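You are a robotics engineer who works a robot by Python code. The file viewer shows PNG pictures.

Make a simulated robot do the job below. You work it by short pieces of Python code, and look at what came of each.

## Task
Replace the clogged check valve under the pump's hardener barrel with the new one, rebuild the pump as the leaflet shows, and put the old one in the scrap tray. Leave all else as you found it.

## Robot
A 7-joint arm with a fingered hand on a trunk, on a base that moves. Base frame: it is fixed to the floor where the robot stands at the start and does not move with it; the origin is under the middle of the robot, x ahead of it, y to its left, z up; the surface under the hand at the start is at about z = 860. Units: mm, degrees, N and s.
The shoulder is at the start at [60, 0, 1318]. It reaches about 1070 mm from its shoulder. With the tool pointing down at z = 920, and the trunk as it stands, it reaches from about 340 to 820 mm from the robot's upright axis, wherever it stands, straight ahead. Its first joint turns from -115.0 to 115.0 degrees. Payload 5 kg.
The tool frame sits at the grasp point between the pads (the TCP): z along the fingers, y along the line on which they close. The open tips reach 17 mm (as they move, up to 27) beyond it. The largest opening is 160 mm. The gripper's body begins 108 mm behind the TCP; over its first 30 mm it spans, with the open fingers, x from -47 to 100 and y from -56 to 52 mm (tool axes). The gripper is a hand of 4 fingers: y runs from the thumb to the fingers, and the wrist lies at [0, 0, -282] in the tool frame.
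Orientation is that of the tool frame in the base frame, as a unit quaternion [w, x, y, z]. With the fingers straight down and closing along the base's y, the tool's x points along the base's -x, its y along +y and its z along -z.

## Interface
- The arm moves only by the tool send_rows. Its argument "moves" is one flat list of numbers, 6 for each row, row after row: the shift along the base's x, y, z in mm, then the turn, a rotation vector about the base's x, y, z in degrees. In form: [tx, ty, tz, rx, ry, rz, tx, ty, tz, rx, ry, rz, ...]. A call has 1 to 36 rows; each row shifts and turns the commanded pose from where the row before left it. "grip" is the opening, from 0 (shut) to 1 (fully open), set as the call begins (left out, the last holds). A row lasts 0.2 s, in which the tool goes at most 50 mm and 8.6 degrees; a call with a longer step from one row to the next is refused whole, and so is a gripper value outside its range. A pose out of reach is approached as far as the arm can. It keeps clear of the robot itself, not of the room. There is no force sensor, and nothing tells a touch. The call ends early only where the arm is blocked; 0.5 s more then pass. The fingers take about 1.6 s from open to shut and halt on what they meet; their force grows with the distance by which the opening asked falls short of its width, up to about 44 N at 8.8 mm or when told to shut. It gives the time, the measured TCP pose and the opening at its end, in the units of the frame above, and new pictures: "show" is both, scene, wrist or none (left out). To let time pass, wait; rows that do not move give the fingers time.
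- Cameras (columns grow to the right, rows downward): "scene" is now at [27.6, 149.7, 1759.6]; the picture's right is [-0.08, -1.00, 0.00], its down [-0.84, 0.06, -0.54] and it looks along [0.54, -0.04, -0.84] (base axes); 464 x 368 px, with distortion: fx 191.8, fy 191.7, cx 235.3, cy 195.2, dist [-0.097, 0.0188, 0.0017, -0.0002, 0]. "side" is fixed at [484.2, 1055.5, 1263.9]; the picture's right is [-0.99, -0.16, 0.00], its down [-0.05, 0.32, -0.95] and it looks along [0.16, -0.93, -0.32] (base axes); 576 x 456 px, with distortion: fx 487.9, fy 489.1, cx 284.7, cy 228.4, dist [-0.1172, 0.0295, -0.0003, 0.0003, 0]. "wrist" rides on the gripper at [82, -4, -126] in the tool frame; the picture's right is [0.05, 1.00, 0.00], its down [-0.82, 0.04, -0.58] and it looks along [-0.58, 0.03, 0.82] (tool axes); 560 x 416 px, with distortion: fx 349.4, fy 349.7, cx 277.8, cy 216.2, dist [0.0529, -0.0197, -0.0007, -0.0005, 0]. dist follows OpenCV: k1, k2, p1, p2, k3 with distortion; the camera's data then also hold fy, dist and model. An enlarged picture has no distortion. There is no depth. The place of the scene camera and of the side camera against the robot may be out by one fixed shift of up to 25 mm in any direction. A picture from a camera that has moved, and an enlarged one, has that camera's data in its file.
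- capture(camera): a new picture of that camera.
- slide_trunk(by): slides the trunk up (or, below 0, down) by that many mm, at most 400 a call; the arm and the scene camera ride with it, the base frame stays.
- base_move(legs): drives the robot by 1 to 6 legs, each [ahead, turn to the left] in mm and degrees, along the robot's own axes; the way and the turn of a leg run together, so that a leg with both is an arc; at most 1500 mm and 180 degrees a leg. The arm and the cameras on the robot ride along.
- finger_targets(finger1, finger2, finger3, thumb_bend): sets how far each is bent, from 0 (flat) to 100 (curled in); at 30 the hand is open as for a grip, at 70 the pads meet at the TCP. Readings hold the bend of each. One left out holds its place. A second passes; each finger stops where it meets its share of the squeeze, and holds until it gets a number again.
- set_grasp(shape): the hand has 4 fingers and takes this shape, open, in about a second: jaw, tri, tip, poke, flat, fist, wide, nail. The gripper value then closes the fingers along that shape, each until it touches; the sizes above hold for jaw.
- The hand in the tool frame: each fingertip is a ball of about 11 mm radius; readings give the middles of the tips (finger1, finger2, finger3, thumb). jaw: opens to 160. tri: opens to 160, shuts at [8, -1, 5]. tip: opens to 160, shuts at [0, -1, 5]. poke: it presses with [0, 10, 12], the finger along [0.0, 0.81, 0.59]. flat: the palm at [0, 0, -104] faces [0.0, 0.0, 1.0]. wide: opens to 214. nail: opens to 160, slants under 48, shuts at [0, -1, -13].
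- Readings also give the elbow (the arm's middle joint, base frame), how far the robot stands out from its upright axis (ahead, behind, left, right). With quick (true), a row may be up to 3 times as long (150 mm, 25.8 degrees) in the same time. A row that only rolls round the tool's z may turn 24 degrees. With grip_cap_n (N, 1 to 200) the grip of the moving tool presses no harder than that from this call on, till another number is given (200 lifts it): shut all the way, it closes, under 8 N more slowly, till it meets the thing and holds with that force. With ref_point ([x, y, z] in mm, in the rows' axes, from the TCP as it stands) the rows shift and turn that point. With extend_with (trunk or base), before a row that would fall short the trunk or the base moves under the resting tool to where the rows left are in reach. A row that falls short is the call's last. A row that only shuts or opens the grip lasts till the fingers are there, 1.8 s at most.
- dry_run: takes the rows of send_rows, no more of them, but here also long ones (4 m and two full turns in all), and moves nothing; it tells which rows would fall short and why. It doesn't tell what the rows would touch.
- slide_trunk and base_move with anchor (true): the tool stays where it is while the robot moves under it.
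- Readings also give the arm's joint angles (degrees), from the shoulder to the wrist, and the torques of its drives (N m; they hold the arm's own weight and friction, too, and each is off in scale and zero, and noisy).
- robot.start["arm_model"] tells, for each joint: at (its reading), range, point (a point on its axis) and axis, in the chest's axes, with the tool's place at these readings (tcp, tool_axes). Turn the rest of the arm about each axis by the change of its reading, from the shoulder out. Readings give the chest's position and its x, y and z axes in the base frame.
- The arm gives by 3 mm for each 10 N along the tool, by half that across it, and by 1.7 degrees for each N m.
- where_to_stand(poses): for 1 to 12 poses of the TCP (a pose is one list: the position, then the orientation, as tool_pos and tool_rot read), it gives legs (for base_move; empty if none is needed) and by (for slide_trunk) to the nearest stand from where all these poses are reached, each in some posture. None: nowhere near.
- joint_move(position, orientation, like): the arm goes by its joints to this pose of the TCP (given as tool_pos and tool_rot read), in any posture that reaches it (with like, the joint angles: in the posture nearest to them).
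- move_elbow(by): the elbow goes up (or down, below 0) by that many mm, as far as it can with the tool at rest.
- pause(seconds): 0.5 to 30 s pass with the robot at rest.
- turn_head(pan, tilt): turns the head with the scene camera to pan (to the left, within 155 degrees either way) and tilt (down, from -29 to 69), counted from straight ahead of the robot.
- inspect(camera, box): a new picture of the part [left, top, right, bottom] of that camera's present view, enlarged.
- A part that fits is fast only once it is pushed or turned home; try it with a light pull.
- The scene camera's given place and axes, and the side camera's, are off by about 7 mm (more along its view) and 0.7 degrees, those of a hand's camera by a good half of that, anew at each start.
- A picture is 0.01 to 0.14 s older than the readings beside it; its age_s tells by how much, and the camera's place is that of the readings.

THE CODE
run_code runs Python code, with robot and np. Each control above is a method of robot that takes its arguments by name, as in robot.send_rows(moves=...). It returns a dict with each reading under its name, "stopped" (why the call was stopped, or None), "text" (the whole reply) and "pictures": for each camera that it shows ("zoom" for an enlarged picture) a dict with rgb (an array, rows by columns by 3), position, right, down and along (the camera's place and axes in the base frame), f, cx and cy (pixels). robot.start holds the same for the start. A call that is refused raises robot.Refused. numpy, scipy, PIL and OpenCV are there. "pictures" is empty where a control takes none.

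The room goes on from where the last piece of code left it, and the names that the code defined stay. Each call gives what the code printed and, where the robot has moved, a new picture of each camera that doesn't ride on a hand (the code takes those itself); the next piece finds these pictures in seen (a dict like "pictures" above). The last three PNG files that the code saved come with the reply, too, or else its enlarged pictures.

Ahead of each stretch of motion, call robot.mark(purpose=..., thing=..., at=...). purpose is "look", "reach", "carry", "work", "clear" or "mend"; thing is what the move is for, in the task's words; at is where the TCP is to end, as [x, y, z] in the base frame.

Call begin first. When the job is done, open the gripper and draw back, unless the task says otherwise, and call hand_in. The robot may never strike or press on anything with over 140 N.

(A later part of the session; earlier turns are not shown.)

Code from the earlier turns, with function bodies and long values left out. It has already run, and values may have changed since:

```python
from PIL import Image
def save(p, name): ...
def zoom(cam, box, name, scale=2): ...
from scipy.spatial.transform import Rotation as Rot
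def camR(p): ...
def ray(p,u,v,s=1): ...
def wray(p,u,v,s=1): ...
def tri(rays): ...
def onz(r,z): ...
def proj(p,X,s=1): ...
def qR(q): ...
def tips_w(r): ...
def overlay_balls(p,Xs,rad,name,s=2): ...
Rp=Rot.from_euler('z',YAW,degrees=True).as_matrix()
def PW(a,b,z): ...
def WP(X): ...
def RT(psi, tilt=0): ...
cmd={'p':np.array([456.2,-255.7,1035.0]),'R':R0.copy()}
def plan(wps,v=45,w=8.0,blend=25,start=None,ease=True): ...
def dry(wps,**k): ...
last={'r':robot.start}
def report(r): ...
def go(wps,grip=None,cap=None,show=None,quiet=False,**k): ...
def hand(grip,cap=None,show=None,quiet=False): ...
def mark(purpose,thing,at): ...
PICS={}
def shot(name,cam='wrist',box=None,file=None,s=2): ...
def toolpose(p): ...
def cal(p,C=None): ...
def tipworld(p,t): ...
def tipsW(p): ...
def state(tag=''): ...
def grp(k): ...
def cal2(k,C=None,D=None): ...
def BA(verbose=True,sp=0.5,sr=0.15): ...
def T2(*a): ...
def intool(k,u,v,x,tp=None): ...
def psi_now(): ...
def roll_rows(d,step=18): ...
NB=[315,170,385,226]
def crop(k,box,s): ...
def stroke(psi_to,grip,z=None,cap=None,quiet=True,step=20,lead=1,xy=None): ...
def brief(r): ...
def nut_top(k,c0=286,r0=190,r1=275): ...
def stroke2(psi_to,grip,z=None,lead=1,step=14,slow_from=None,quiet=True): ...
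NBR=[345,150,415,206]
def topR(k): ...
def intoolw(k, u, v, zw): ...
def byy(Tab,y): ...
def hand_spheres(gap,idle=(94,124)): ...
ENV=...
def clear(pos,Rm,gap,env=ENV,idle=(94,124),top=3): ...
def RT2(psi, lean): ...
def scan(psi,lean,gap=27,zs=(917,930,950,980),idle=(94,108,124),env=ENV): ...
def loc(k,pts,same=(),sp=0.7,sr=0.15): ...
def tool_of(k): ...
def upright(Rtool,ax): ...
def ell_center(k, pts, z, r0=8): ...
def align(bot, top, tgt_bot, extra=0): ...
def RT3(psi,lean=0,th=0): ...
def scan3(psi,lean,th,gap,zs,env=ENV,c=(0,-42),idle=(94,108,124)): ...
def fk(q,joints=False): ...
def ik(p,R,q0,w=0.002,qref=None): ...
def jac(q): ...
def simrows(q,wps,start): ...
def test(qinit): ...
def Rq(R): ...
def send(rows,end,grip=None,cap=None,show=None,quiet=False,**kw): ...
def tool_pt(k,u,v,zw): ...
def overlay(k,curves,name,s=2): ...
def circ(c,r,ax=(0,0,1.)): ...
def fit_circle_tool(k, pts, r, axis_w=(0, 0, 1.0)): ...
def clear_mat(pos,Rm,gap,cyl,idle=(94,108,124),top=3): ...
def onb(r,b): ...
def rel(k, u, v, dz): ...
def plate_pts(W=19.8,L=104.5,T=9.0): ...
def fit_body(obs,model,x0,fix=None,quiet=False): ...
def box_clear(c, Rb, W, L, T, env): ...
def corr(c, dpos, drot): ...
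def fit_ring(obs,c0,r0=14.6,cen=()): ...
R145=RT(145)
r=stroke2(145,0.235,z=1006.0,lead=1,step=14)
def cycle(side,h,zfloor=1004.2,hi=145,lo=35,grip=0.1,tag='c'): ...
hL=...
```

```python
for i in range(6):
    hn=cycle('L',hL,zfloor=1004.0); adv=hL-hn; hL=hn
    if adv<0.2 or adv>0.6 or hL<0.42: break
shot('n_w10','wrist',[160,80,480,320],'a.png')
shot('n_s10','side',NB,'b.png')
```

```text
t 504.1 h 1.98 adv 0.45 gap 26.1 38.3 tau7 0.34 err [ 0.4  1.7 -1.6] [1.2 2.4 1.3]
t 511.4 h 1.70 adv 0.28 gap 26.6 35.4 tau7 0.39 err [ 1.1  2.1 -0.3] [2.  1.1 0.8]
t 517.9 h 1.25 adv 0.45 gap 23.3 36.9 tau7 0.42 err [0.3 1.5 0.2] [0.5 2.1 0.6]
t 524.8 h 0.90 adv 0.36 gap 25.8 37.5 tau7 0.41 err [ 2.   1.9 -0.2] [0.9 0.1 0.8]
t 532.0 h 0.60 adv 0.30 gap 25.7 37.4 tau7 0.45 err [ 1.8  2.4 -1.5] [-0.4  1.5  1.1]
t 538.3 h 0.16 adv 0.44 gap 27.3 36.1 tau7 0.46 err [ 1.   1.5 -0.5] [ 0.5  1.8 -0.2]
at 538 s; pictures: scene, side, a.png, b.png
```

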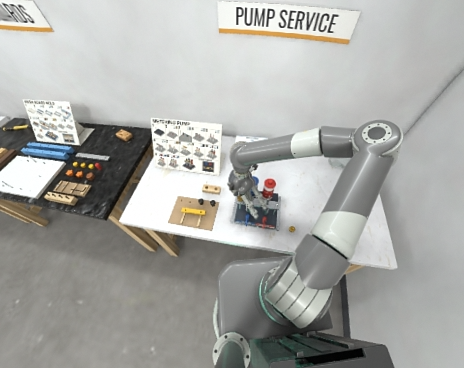

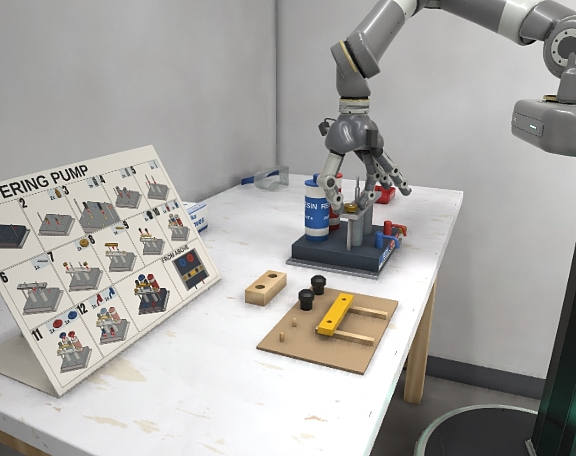

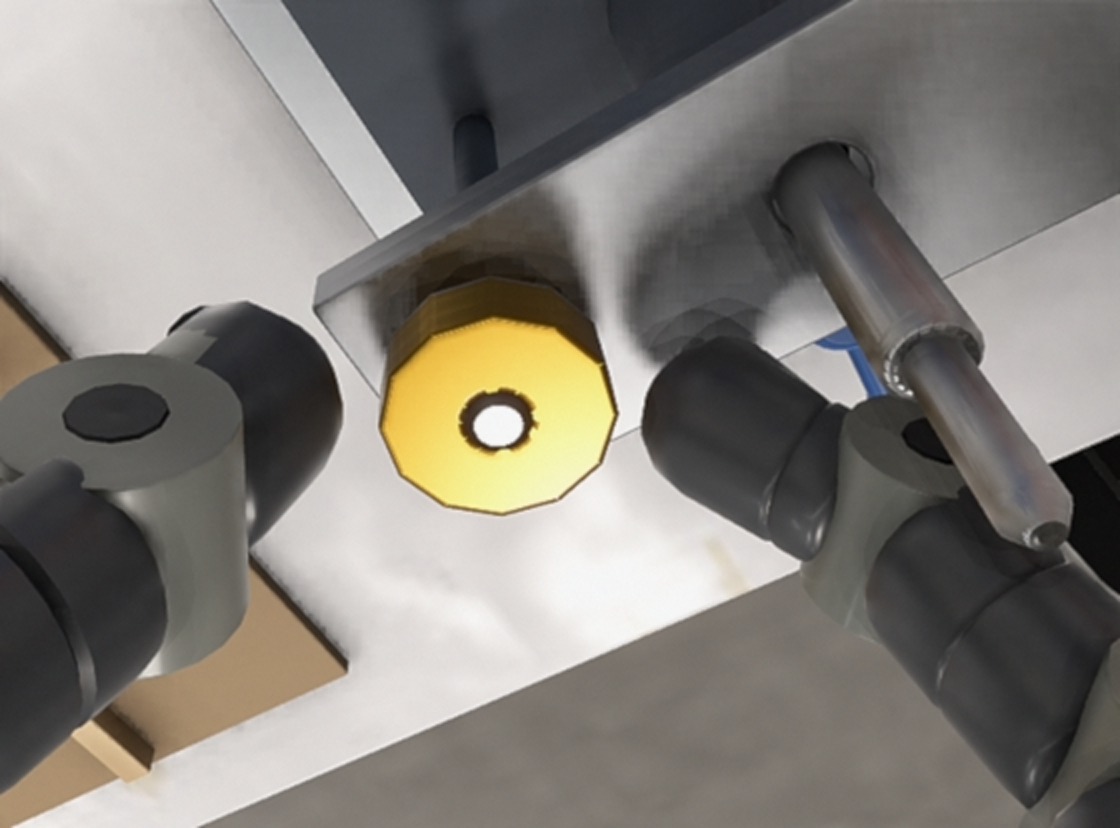

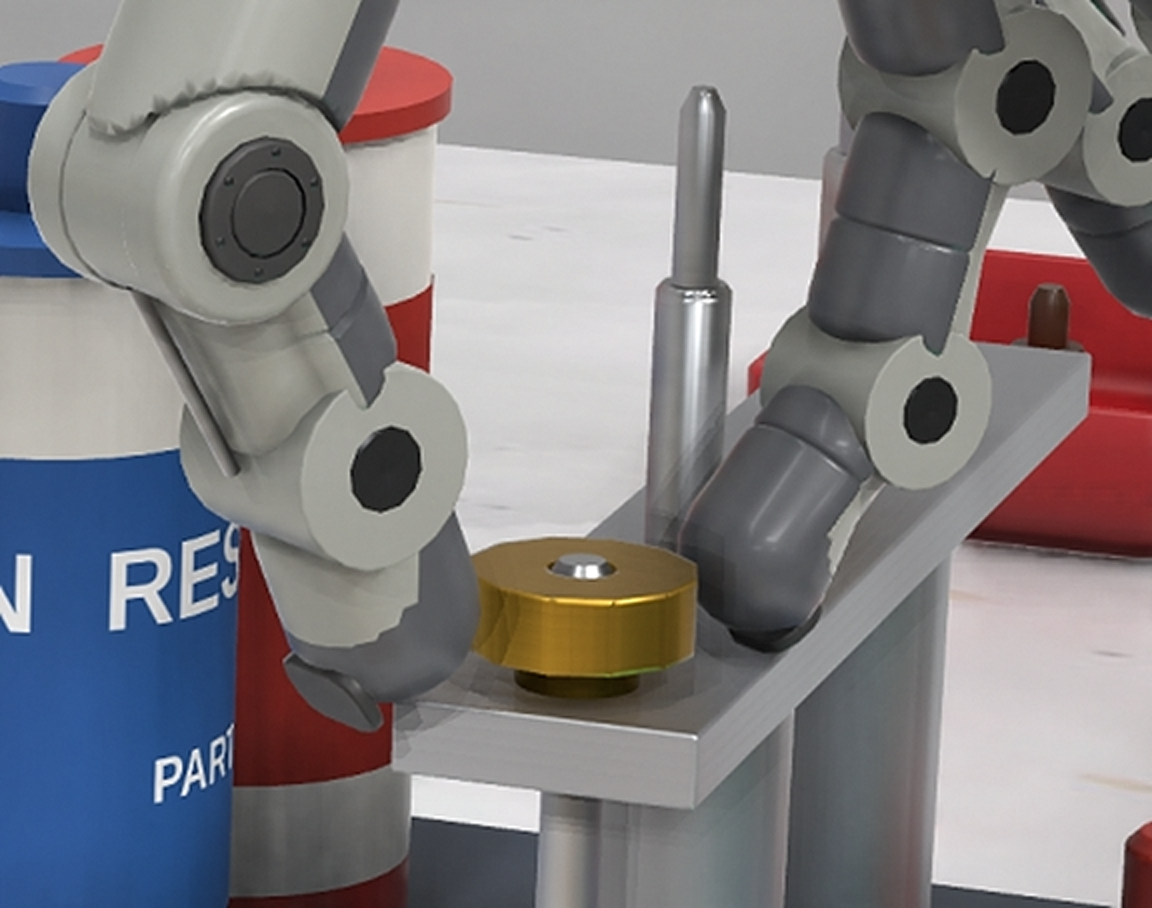

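```python
r=stroke(85,0.08,z=1003.6,cap=30,step=10,lead=2); brief(r); print(r['joint torques'], np.round(Rp.T@np.degrees(Rot.from_matrix(qR(r['tool_rot'])@cmd['R'].T).as_rotvec()),2))
shot('n_w11','wrist',[160,80,480,320],'a.png')
shot('n_s11','side',NB,'b.png')
print('height over seat',(269.21-nut_top('n_s11'))/3.85)
```

```text
t 541.1 pump [   1.3   87.1 1003.1] dz -0.5 gap 26.6 f2 [-0.6, 21.1, 4.9] th [-0.7, -23.5, 3.5] tau7 0.46 q7 98.2
[-0.05, -21.02, 8.69, -2.7, 0.25, 0.27, 0.46] [-0.1  0.1 -0.1]
height over seat -0.015690432016966738
at 541 s; pictures: scene, side, a.png, b.png
```

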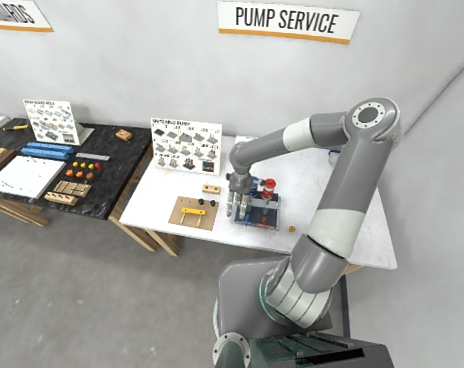

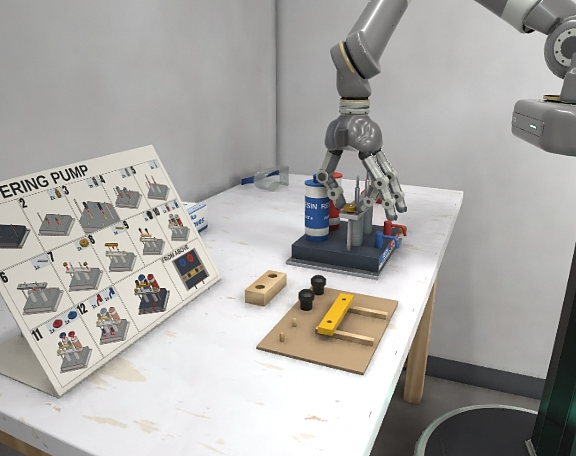

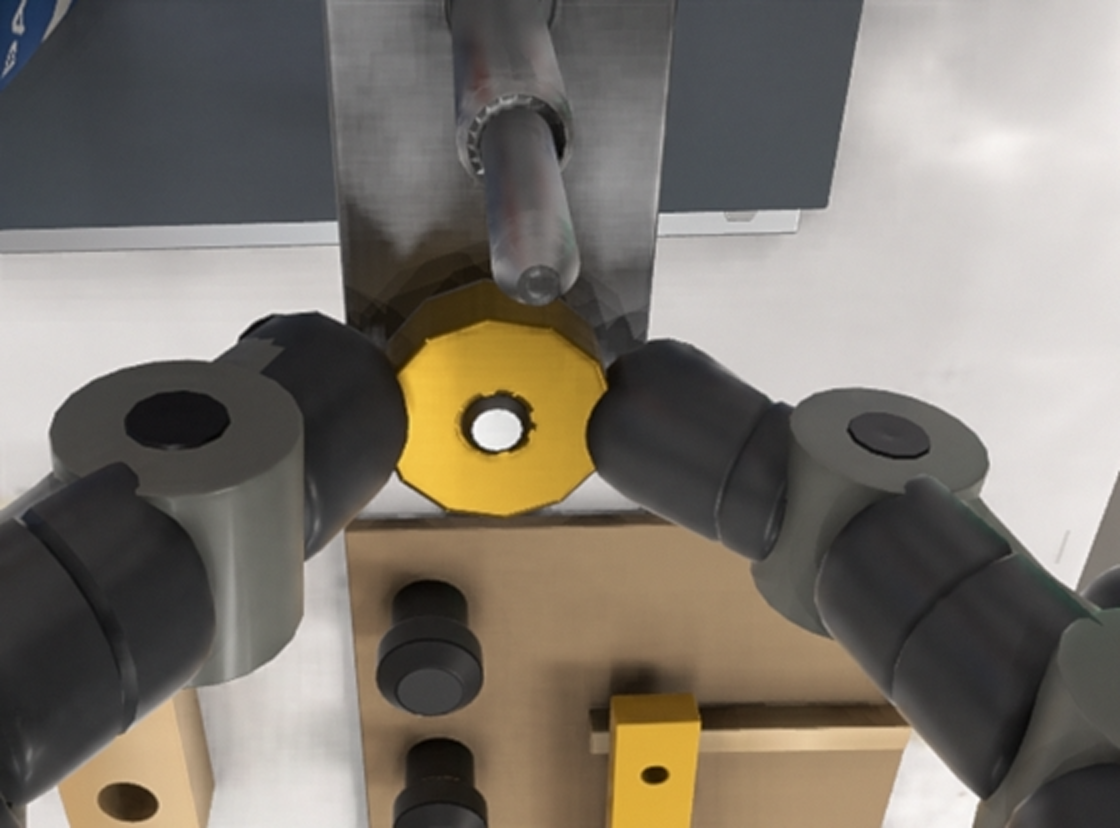

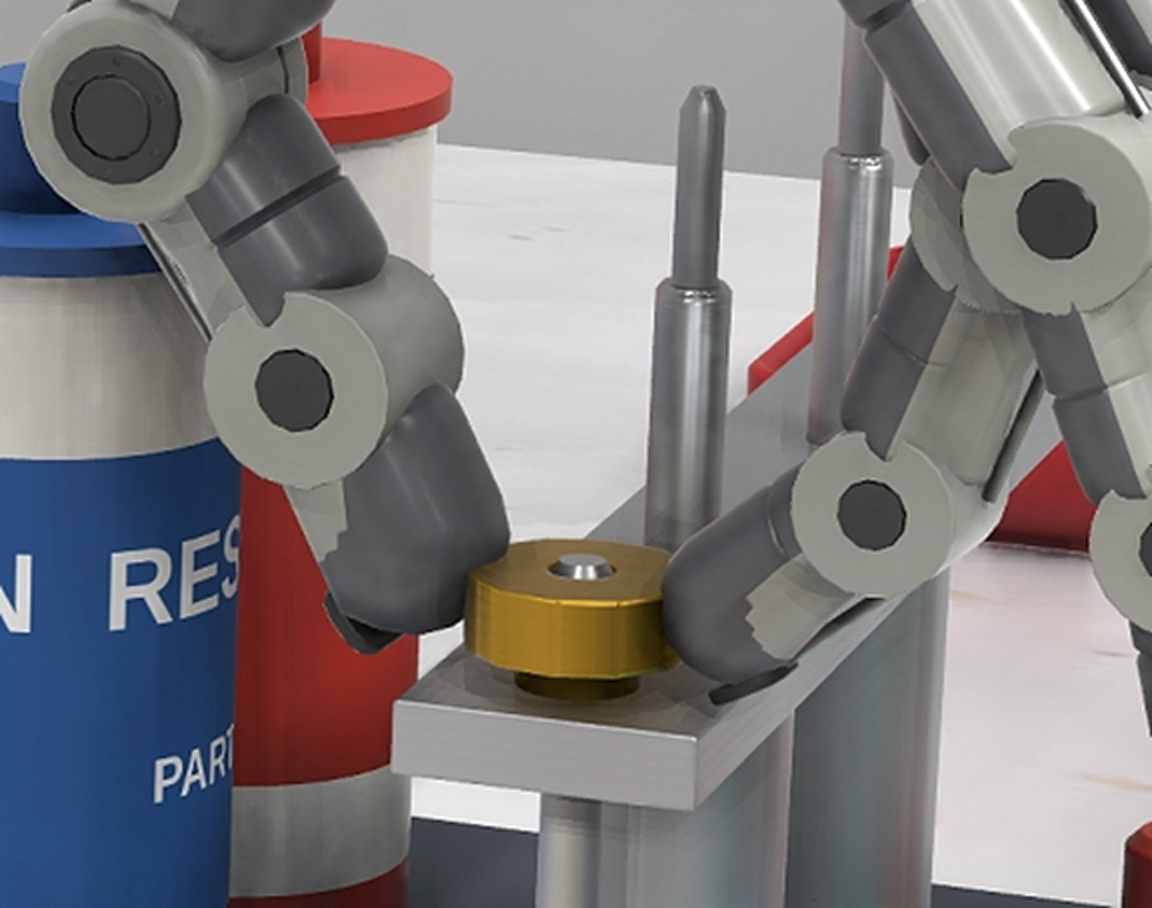

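```python
r=stroke(63,None,step=6,lead=0); brief(r); print(r['joint torques'], np.round(Rp.T@np.degrees(Rot.from_matrix(qR(r['tool_rot'])@cmd['R'].T).as_rotvec()),2))
shot('n_w12','wrist',[160,80,480,320],'a.png')
shot('n_s12','side',NB,'b.png')
print('height over seat',(269.21-nut_top('n_s12'))/3.85)
```

```text
t 542.3 pump [   1.2   87.  1003.1] dz -0.5 gap 26.6 f2 [-0.6, 21.1, 4.9] th [-0.7, -23.5, 3.5] tau7 0.47 q7 116.0
[-0.85, -20.99, 7.99, -3.67, 0.29, 0.1, 0.47] [0.1 0.1 0. ]
height over seat 0.005995873285581939
at 542 s; pictures: scene, side, a.png, b.png
```

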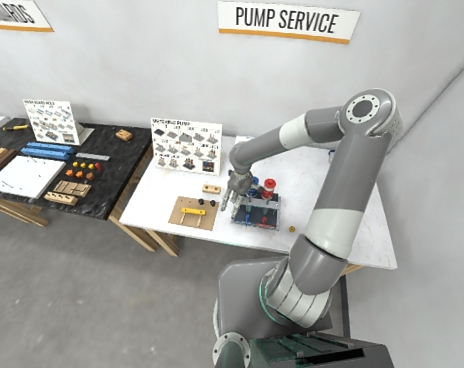

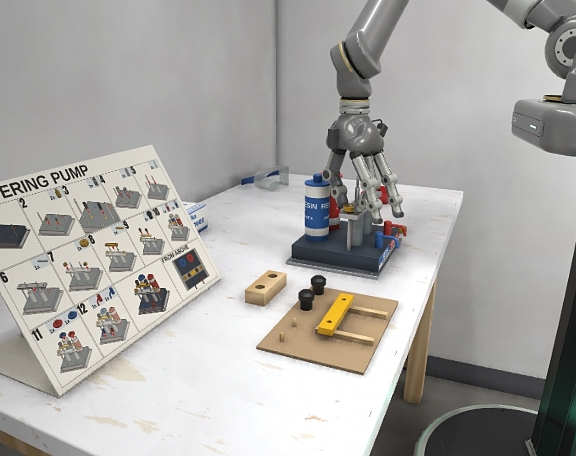

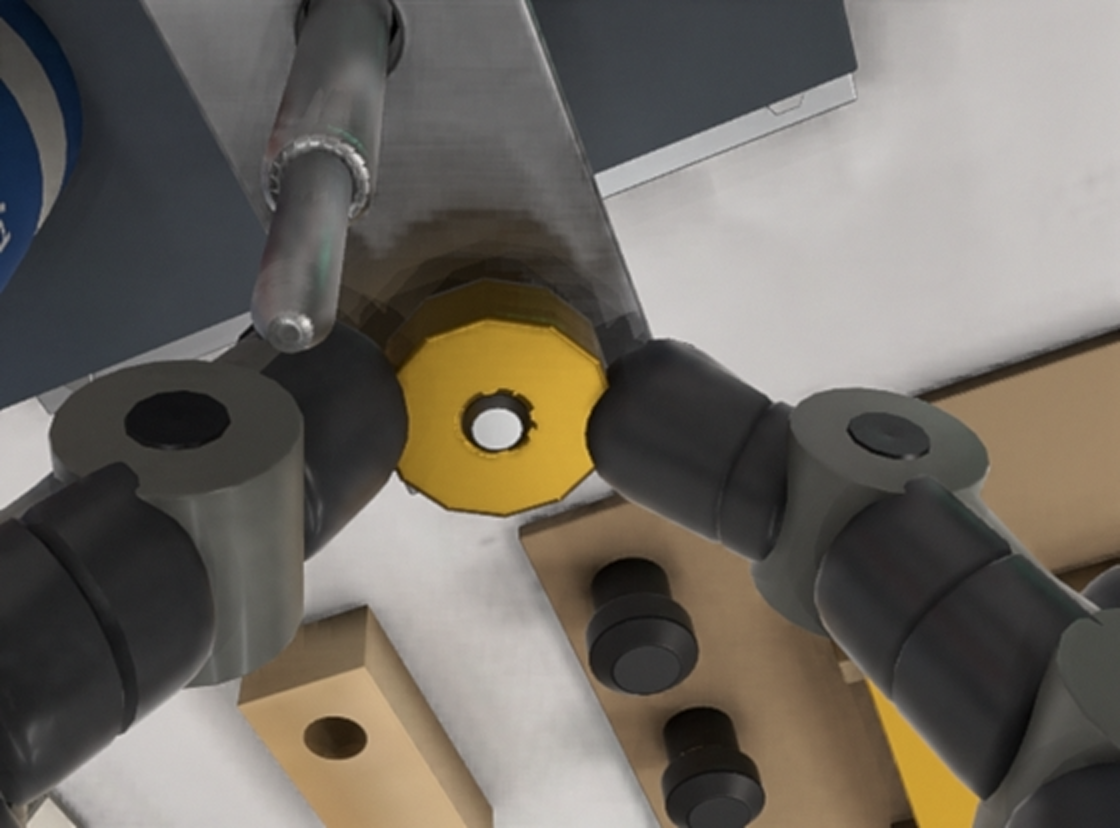

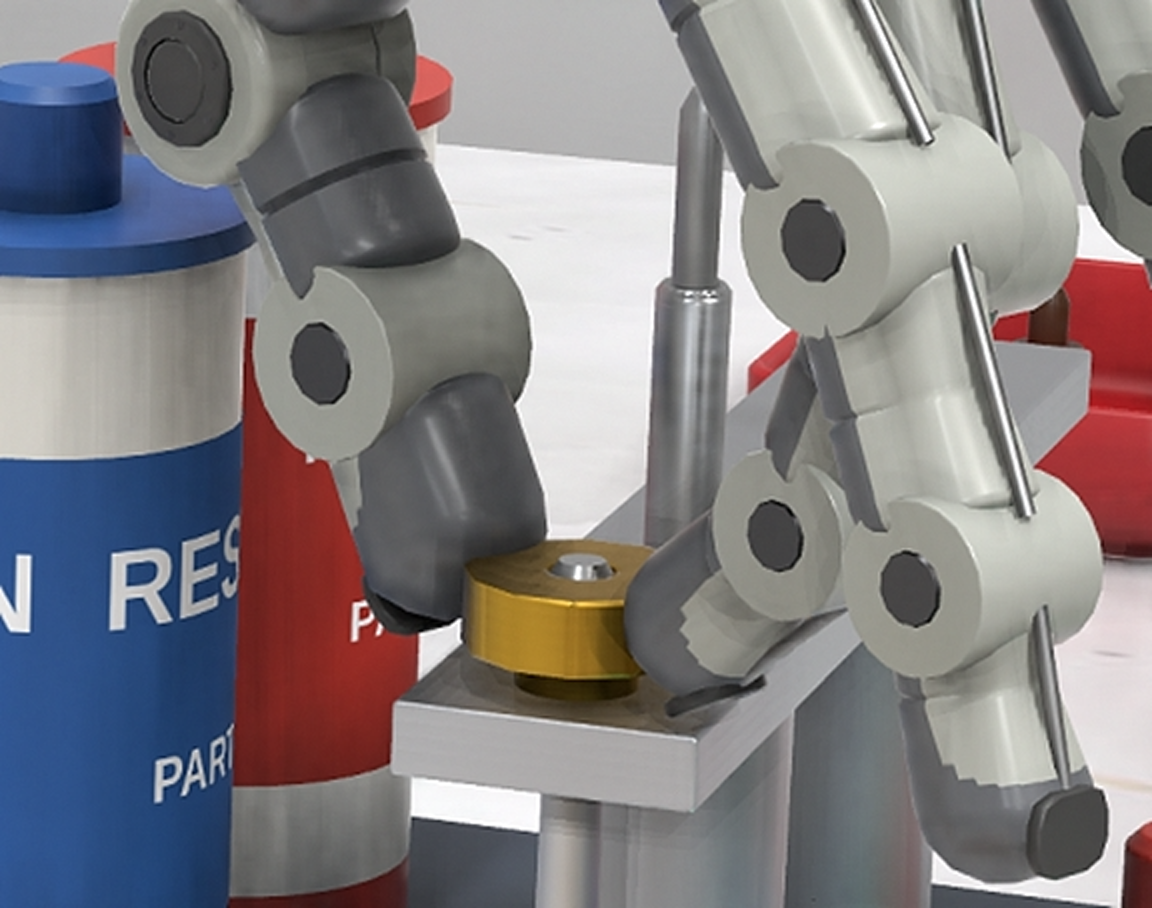

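```python
ks=[k for k,p in PICS.items() if p['cam']=='side' and abs(p['f']-PICS['n_s12']['f'])<1 and np.allclose(p['along'],PICS['n_s12']['along'],atol=1e-4)]
print([(k,PICS[k]['read']['time']) for k in ks])
```

```text
[('n3s', 44.0), ('n5s', 47.4), ('n7s', 50.7), ('nL0s', 56.8), ('nL1s', 62.4), ('nL2s', 68.1), ('nL3s', 74.2), ('nL4s', 80.1), ('nL5s', 86.1), ('nL6s', 92.2), ('nL7s', 99.1), ('nL8s', 106.2), ('nL9s', 112.8), ('nL10s', 118.8), ('nL11s', 124.9), ('nL12s', 131.0), ('nL13s', 137.1), ('nL14s', 143.3), ('nl_up', 144.7), ('n_s4', 450.2), ('n_s5', 451.9), ('n_s6', 452.9), ('n_s7', 455.2), ('n_s8', 458.4), ('c', 538.3), ('n_s9', 497.2), ('n_s10', 538.3), ('n_s11', 541.1), ('n_s12', 542.3)]
at 542 s; pictures: none, as the robot has not moved
```

```python
def edge_v(k,c0,c1,r0,r1,ch=None):
    g=PICS[k]['rgb'].astype(float)[r0:r1,c0:c1].mean(1); g=g.mean(1) if ch is None else g[:,0]-g[:,2]
    d=np.abs(np.diff(g)); i=int(d.argmax()); lo,hi=max(i-1,0),min(i+2,len(d)); return round(r0+0.5+float((np.arange(lo,hi)*d[lo:hi]).sum()/d[lo:hi].sum()),2)
for k in ('n3s','n5s','n_s4','n_s6','n_s9','n_s10','n_s11','n_s12'):
    print(k,'plate bottom L',edge_v(k,200,207,382,393),'plate bottom near',edge_v(k,325,340,396,410),'plate far corner',edge_v(k,533,540,168,182),'boss bottom',edge_v(k,285,293,344,354,'b'),'rim bottom',edge_v(k,285,293,334,343,'b'),'top',round(nut_top(k),2))
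Image.fromarray(np.vstack([np.hstack([crop(k,[360,480,760,840],3) for k in ('n3s','n_s12')])])).save('a.png')
Image.fromarray(np.vstack([np.hstack([crop(k,[860,280,1150,480],4) for k in ('n_s10','n_s12')])])).save('b.png')
```

```text
n3s plate bottom L 386.19 plate bottom near 403.39 plate far corner 175.78 boss bottom 349.44 rim bottom 338.08 top 269.21
n5s plate bottom L 386.31 plate bottom near 401.1 plate far corner 168.75 boss bottom 351.39 rim bottom 338.74 top 70.0
n_s4 plate bottom L 386.63 plate bottom near 403.34 plate far corner 175.74 boss bottom 344.96 rim bottom 334.71 top 193.22
n_s6 plate bottom L 386.68 plate bottom near 403.34 plate far corner 170.39 boss bottom 344.63 rim bottom 341.12 top 250.01
n_s9 plate bottom L 386.47 plate bottom near 403.26 plate far corner 175.75 boss bottom 346.8 rim bottom 340.46 top 259.86
n_s10 plate bottom L 385.27 plate bottom near 402.54 plate far corner 175.39 boss bottom 348.73 rim bottom 338.07 top 268.6
n_s11 plate bottom L 386.45 plate bottom near 403.54 plate far corner 169.45 boss bottom 350.33 rim bottom 338.5 top 269.27
n_s12 plate bottom L 387.12 plate bottom near 404.12 plate far corner 173.44 boss bottom 350.42 rim bottom 339.32 top 269.19
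at 542 s; pictures: a.png, b.png
```

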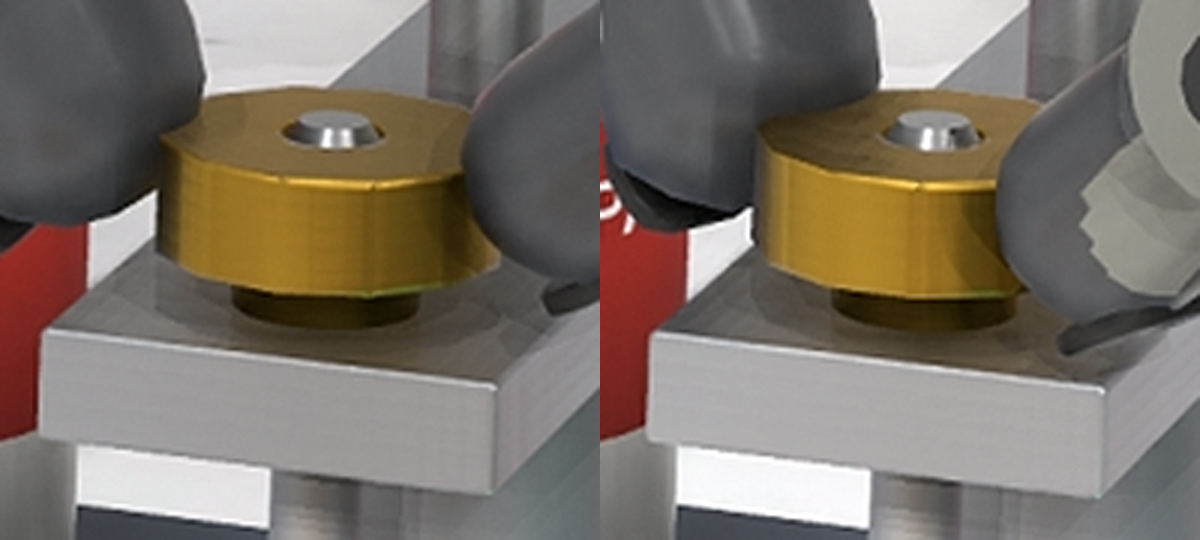

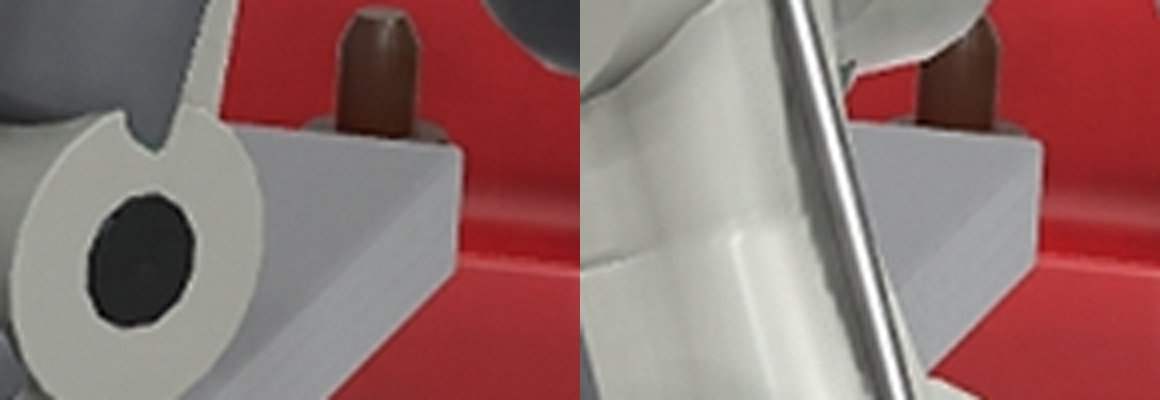

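```python
q0=last['r']['joint angles']; p0=WP(cmd['p'])
for psi in (70,90,110,125):
    Rn=RT(psi)
    wps=[(PW(p0[0],p0[1]+0.5,1030),None,16),(PW(-6,88,1082),RT(70),36),(PW(-55,20,1088),RT(80),46),(PW(-61,-175,1060),Rn,46),(PW(-61,-192,985),Rn,40),(PW(-61,-192,880),Rn,30)]
    Q=simrows(q0,wps,dict(cmd)); print(psi,len(Q),Q.min(0).round(),Q.max(0).round(),Q[-1].round(),'max step',np.abs(np.diff(Q,axis=0)).max(0).round())
    print('   ',clear((-61,-192,880),Rn,40,ENV,top=2))
E3={k:v for k,v in ENV.items() if k not in('plateR','tieR')}
for psi in (150,147,145,140,36,33,30):
    print(psi,clear((0.2,-87.9,1004),RT(psi),26,E3,top=2),clear((0.2,-87.9,1004),RT(psi),38,E3,top=2))
d=dry([(PW(p0[0],p0[1]+0.5,1082),None),(PW(-55,20,1088),RT(80)),(PW(-61,-175,1060),RT(100)),(PW(-61,-192,985),RT(100)),(PW(-61,-192,880),RT(100))])
```

```text
70 16 [ 38.  40.  46. 122.  95. -60.  79.] [ 90.  64.  76. 138. 142. -47. 116.] [ 75.  64.  46. 132.  95. -47.  96.] max step [9. 4. 7. 6. 8. 3. 7.]
    [(38.5, 'plateR', 'box'), (54.1, 'tieR', 'box')]
90 16 [ 38.  41.  50. 122.  95. -61.  64.] [ 92.  68.  78. 138. 142. -54. 116.] [ 80.  68.  50. 132.  95. -54.  77.] max step [9. 4. 6. 6. 8. 3. 7.]
    [(47.9, 'plateR', 'box'), (64.7, 'tieR', 'box')]
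110 16 [ 38.  41.  54. 122.  95. -67.  48.] [ 93.  73.  80. 138. 142. -54. 116.] [ 84.  73.  54. 132.  95. -61.  57.] max step [ 9.  4.  6.  6.  7.  3. 11.]
    [(45.8, 'plateR', 'palm'), (59.0, 'tieR', 'th')]
125 17 [ 38.  41.  57. 122.  96. -72.  37.] [ 94.  77.  81. 138. 142. -54. 116.] [ 86.  77.  57. 132.  96. -67.  43.] max step [ 9.  4.  6.  6.  7.  3. 10.]
    [(40.4, 'plateR', 'th'), (43.7, 'tieR', 'th')]
150 [(3.5, 'rodR', 'th'), (5.4, 'pinR', 'th')] [(3.6, 'rodR', 'th'), (5.5, 'pinR', 'th')]
147 [(5.5, 'rodR', 'th'), (7.3, 'pinR', 'th')] [(5.6, 'rodR', 'th'), (7.5, 'pinR', 'th')]
145 [(6.8, 'rodR', 'th'), (8.6, 'pinR', 'th')] [(6.8, 'rodR', 'th'), (8.7, 'pinR', 'th')]
140 [(10.2, 'rodR', 'th'), (12.0, 'pinR', 'th')] [(10.0, 'rodR', 'th'), (11.9, 'pinR', 'th')]
36 [(10.2, 'rodR', 'f2'), (12.7, 'pinR', 'f2')] [(10.1, 'rodR', 'f2'), (13.4, 'pinR', 'f2')]
33 [(8.1, 'rodR', 'f2'), (10.6, 'pinR', 'f2')] [(8.1, 'rodR', 'f2'), (11.4, 'pinR', 'f2')]
30 [(6.0, 'rodR', 'f2'), (8.5, 'pinR', 'f2')] [(6.0, 'rodR', 'f2'), (9.1, 'pinR', 'f2')]
2 every row is in reach
fingertips at the last pose, as now bent (base frame): [[274.0, -198.0, 876.0], [353.0, -174.0, 875.0], [281.0, -138.0, 876.0], [397.0, -177.0, 877.0]]
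at 542 s; pictures: scene, side
```

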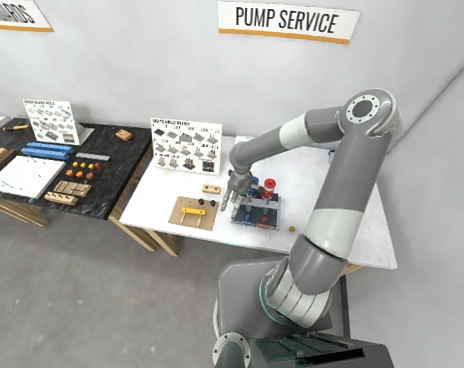

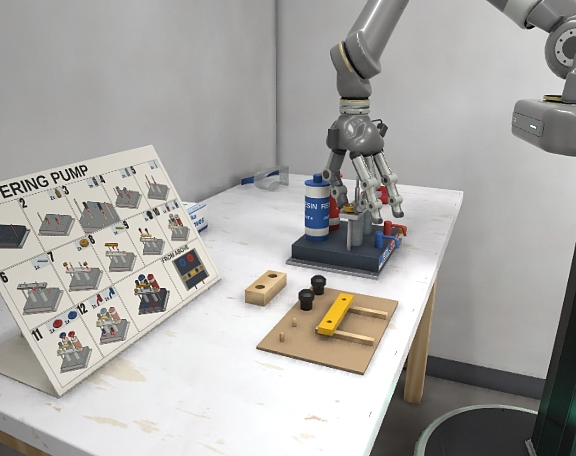

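```python
mark('clear','left brass nut',PW(-6,88,1082))
r=hand(0.25,20,quiet=True); brief(r)
Rn=RT(110)
wps=[(PW(p0[0],p0[1]+0.5,1030),None,16),(PW(-6,88,1082),RT(70),36),(PW(-55,20,1088),RT(82),46),(PW(-61,-175,1060),Rn,46),(PW(-61,-192.5,985),Rn,40),(PW(-61,-192.5,906),Rn,28)]
rows,_=plan(wps); p,R=cmd['p'].copy(),cmd['R'].copy(); worst=[]
for r_ in rows:
    p=p+r_[:3]; R=Rot.from_rotvec(np.radians(r_[3:])).as_matrix()@R
    worst.append((clear(WP(p),R,40,{k:v for k,v in ENV.items() if k!='plate'},idle=(124,),top=1)[0],np.round(WP(p)).tolist()))
print(sorted(worst)[:4]); assert sorted(worst)[0][0][0]>6 and r['finger_gap']>36
mark('reach','right brass nut',PW(-61,-192,880))
r=go(wps)
shot('m_w','wrist',[160,80,480,320],'a.png')
shot('m_s','side',[370,190,440,246],'b.png')
shot('n_s13','side',NB,'c.png')
```

```text
t 543.8 pump [   1.1   87.2 1003.2] dz -0.4 gap 40.9 f2 [0.6, 29.4, 5.0] th [-0.2, -31.7, 4.0] tau7 0.42 q7 115.9
[((12.6, 'lidB', 'th'), [0.0, 86.0, 1012.0]), ((19.8, 'pinL', 'th'), [-22.0, 66.0, 1084.0]), ((21.7, 'pinL', 'th'), [-1.0, 86.0, 1031.0]), ((22.0, 'pinR', 'th'), [-57.0, -57.0, 1077.0])]
t 547.3 stop None pump [ -59.7 -192.   904.4] err(pump) [ 1.3  0.5 -1.6] rot [-0.05, 0.15, 0.03] gap 41.4
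  tips [[28.9, 125.4, -15.5], [0.6, 29.4, 5.0], [-30.3, 124.0, -15.1], [0.4, -33.2, 4.2]] bend [2.0, 60.0, 2.0, 60.0]
  q [85.9, 71.6, 57.9, 132.9, 99.3, -63.6, 56.1] tau [0.22, -20.12, 9.21, 1.21, 0.06, -0.09, 0.46]
at 547 s; pictures: scene, side, a.png, b.png, c.png
```

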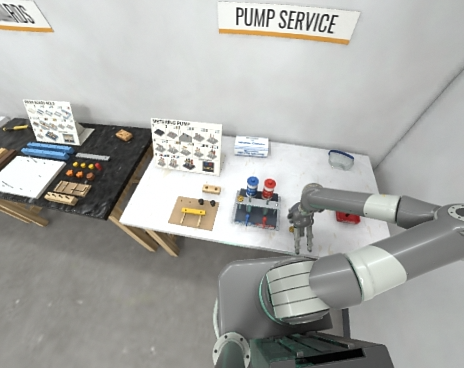

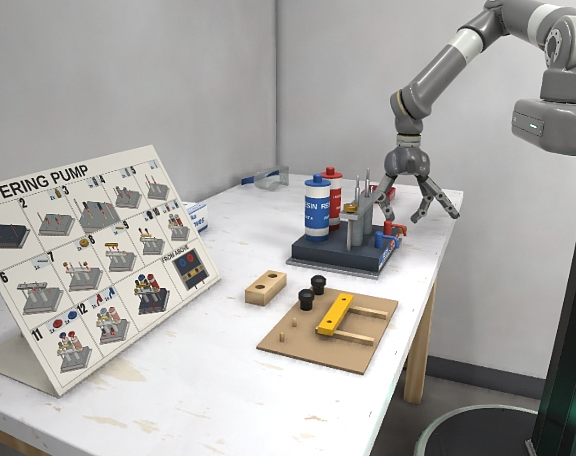

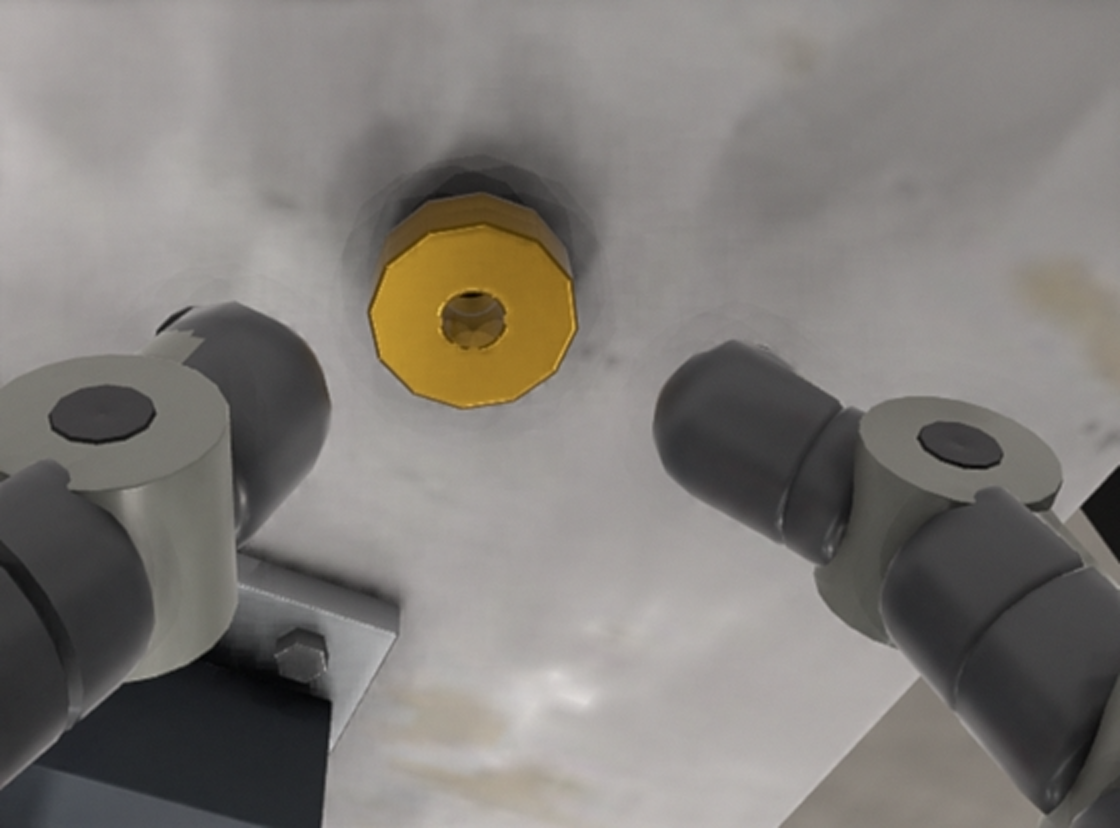

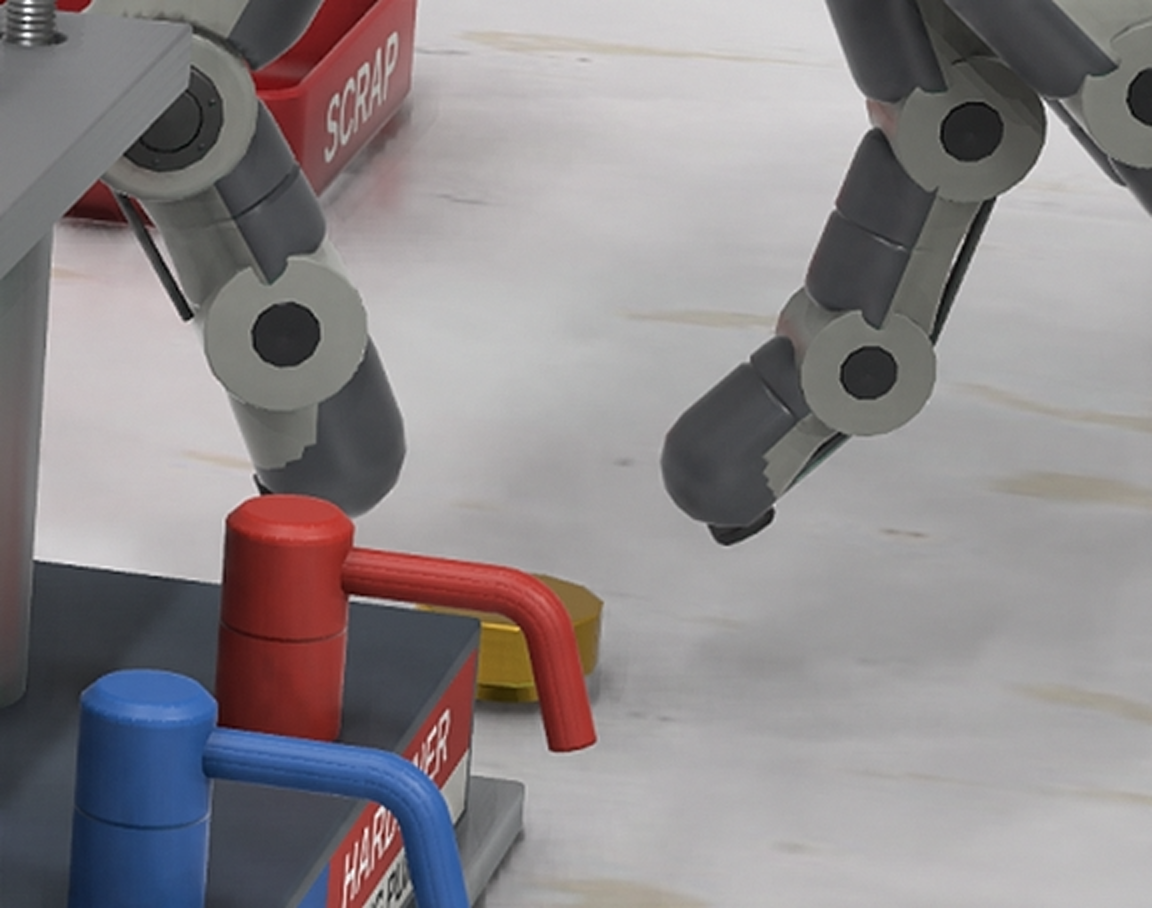

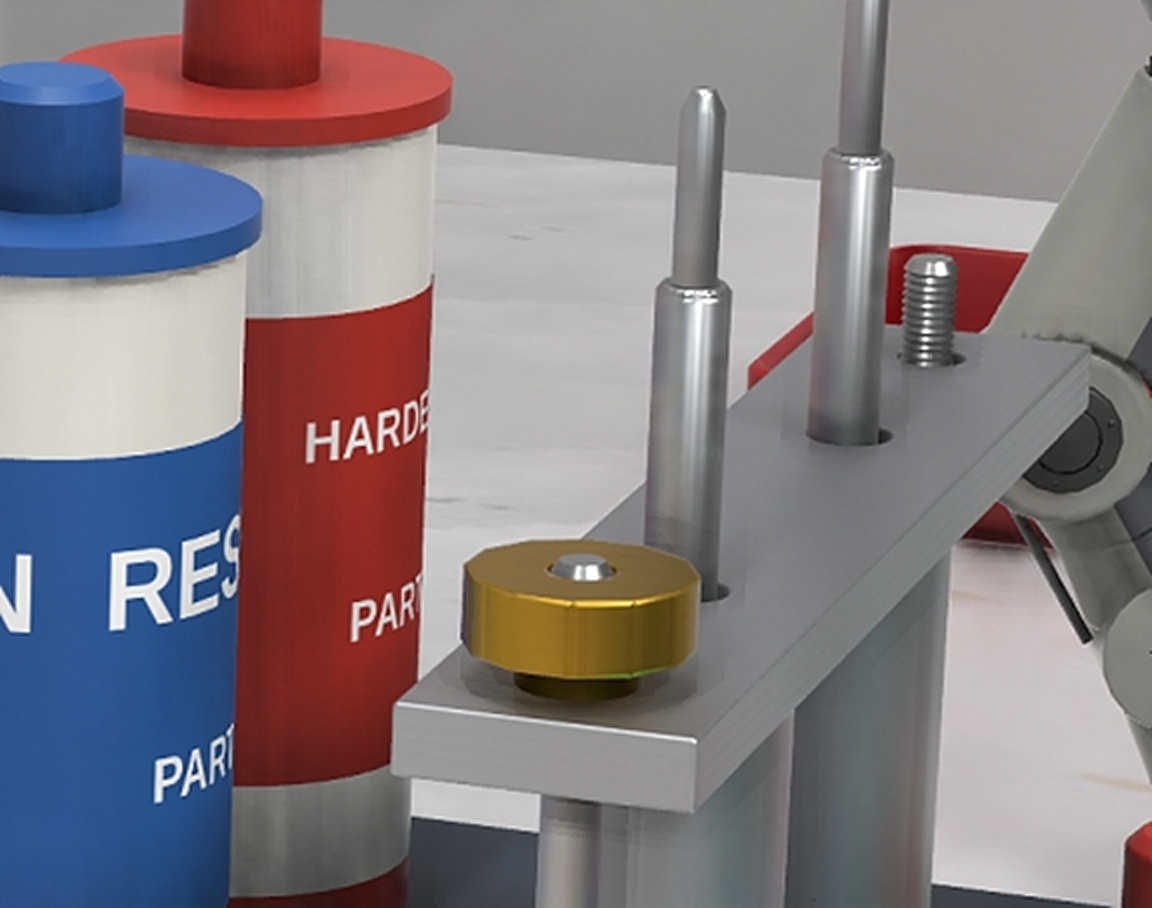

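```python
t_,w_=rel('m_w',474,319,874.5-905.2); print(t_,w_)
Rn=RT(125); d=w_-Rp.T@Rn@np.array([0,-1.0,0]); p0=WP(cmd['p']); print(d)
print(clear((p0[0],p0[1],880),Rn,40,ENV,top=2))
r=go([(PW(p0[0]+d[0]+0.3,p0[1]+d[1]-0.5,893),Rn,10),(PW(p0[0]+d[0]+0.3,p0[1]+d[1]-0.5,880.3),Rn,6)],blend=2,w=6)
shot('m_w2','wrist',[160,80,480,320],'a.png')
```

```text
[-0.2 -1.1 30.7] [  1.    0.6 -30.7]
[  0.1  -0.  -30.7]
[(40.7, 'plateR', 'th'), (44.2, 'tieR', 'th')]
t 548.7 stop None pump [ -60.4 -191.6  879.9] err(pump) [ 0.2  1.4 -0.4] rot [0.08, 0.22, 0.06] gap 41.4
  tips [[28.9, 125.4, -15.5], [0.6, 29.4, 5.0], [-30.3, 124.0, -15.1], [0.4, -33.2, 4.2]] bend [2.0, 60.0, 2.0, 60.0]
  q [85.1, 75.6, 55.7, 131.3, 95.5, -64.3, 42.4] tau [-0.54, -20.76, 9.26, 1.76, 0.11, -0.24, 0.43]
at 549 s; pictures: scene, side, a.png
```

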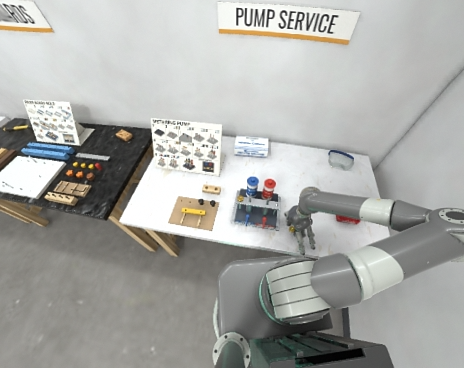

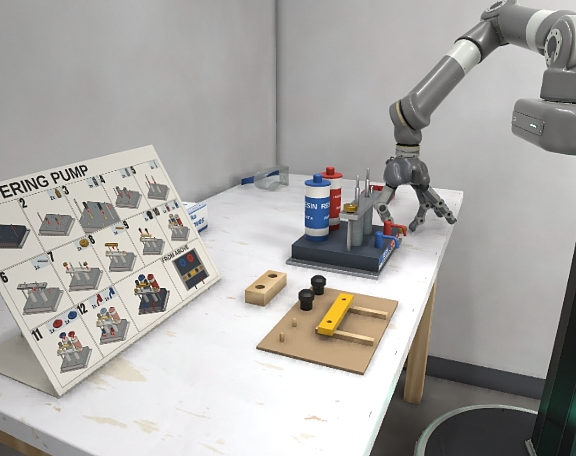

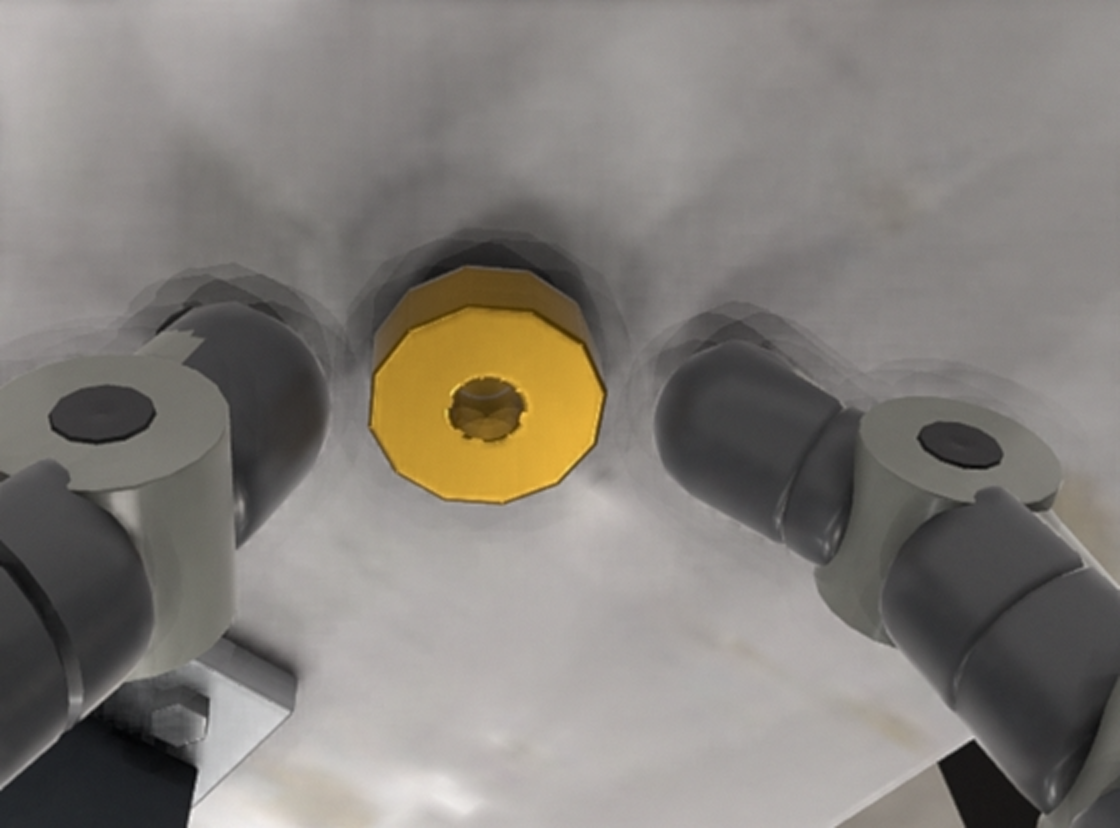

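```python
r=hand(0.1,20,quiet=True); brief(r)
shot('m_w3','wrist',[160,80,480,320],'c.png')
assert 23<r['finger_gap']<29
p0=WP(cmd['p'])
tg=WP(PW(0.1,-87.9,1019.8)-R145@np.array([0.5,0.3,4.8])); print(tg)
wps=[(PW(p0[0],p0[1],940),None,22),(PW(-52,-178,1035),RT(132),38),(PW(-6,-97,1072),RT(143),34),(PW(tg[0],tg[1]-1.5,1055),R145,24),(PW(tg[0],tg[1]-1.5,tg[2]),R145,14)]
Q=simrows(r['joint angles'],wps,dict(cmd)); print(len(Q),Q.min(0).round(),Q.max(0).round(),Q[-1].round())
rows,_=plan(wps); p,R=cmd['p'].copy(),cmd['R'].copy(); worst=[]
for r_ in rows:
    p=p+r_[:3]; R=Rot.from_rotvec(np.radians(r_[3:])).as_matrix()@R
    worst.append((clear(WP(p),R,26,ENV,idle=(96,),top=1)[0],np.round(WP(p)).tolist()))
print(sorted(worst)[:5]); assert sorted(worst)[0][0][0]>5.5
mark('carry','right brass nut',PW(0.1,-87.9,1008))
r=go(wps)
shot('m_w4','wrist',[160,80,480,320],'a.png')
shot('m_s4','side',NBR,'b.png')
shot('m_wf4','wrist',None,'c.png')
```

```text
t 549.8 pump [ -60.7 -191.8  880. ] dz -0.3 gap 26.1 f2 [-0.2, 21.8, 4.6] th [0.5, -25.0, 2.9] tau7 0.45 q7 42.4
[  -0.1  -87.4 1024.6]
12 [ 74.  58.  57. 129.  97. -74.  26.] [ 91.  74.  80. 136. 130. -64.  42.] [ 74.  62.  74. 129. 124. -72.  27.]
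[((8.3, 'rodR', 'th'), [-0.0, -89.0, 1025.0]), ((8.9, 'pinR', 'th'), [-0.0, -89.0, 1031.0]), ((9.0, 'pinR', 'th'), [-0.0, -89.0, 1045.0]), ((18.2, 'pinR', 'th'), [-3.0, -92.0, 1062.0]), ((24.0, 'plateR', 'th'), [-60.0, -192.0, 938.0])]
t 552.6 stop None pump [  -0.3  -87.8 1024. ] err(pump) [-0.1  1.1 -0.6] rot [0.0, 0.0, 0.16] gap 26.1
  tips [[29.7, 94.5, 3.6], [-0.2, 21.8, 4.6], [-30.3, 96.9, 3.9], [0.5, -25.0, 2.9]] bend [27.0, 65.0, 25.0, 64.0]
  q [73.9, 63.2, 74.2, 128.8, 123.4, -72.9, 27.5] tau [0.0, -20.02, 10.53, -1.78, 0.08, -0.14, 0.42]
at 553 s; pictures: scene, side, a.png, b.png, c.png
```

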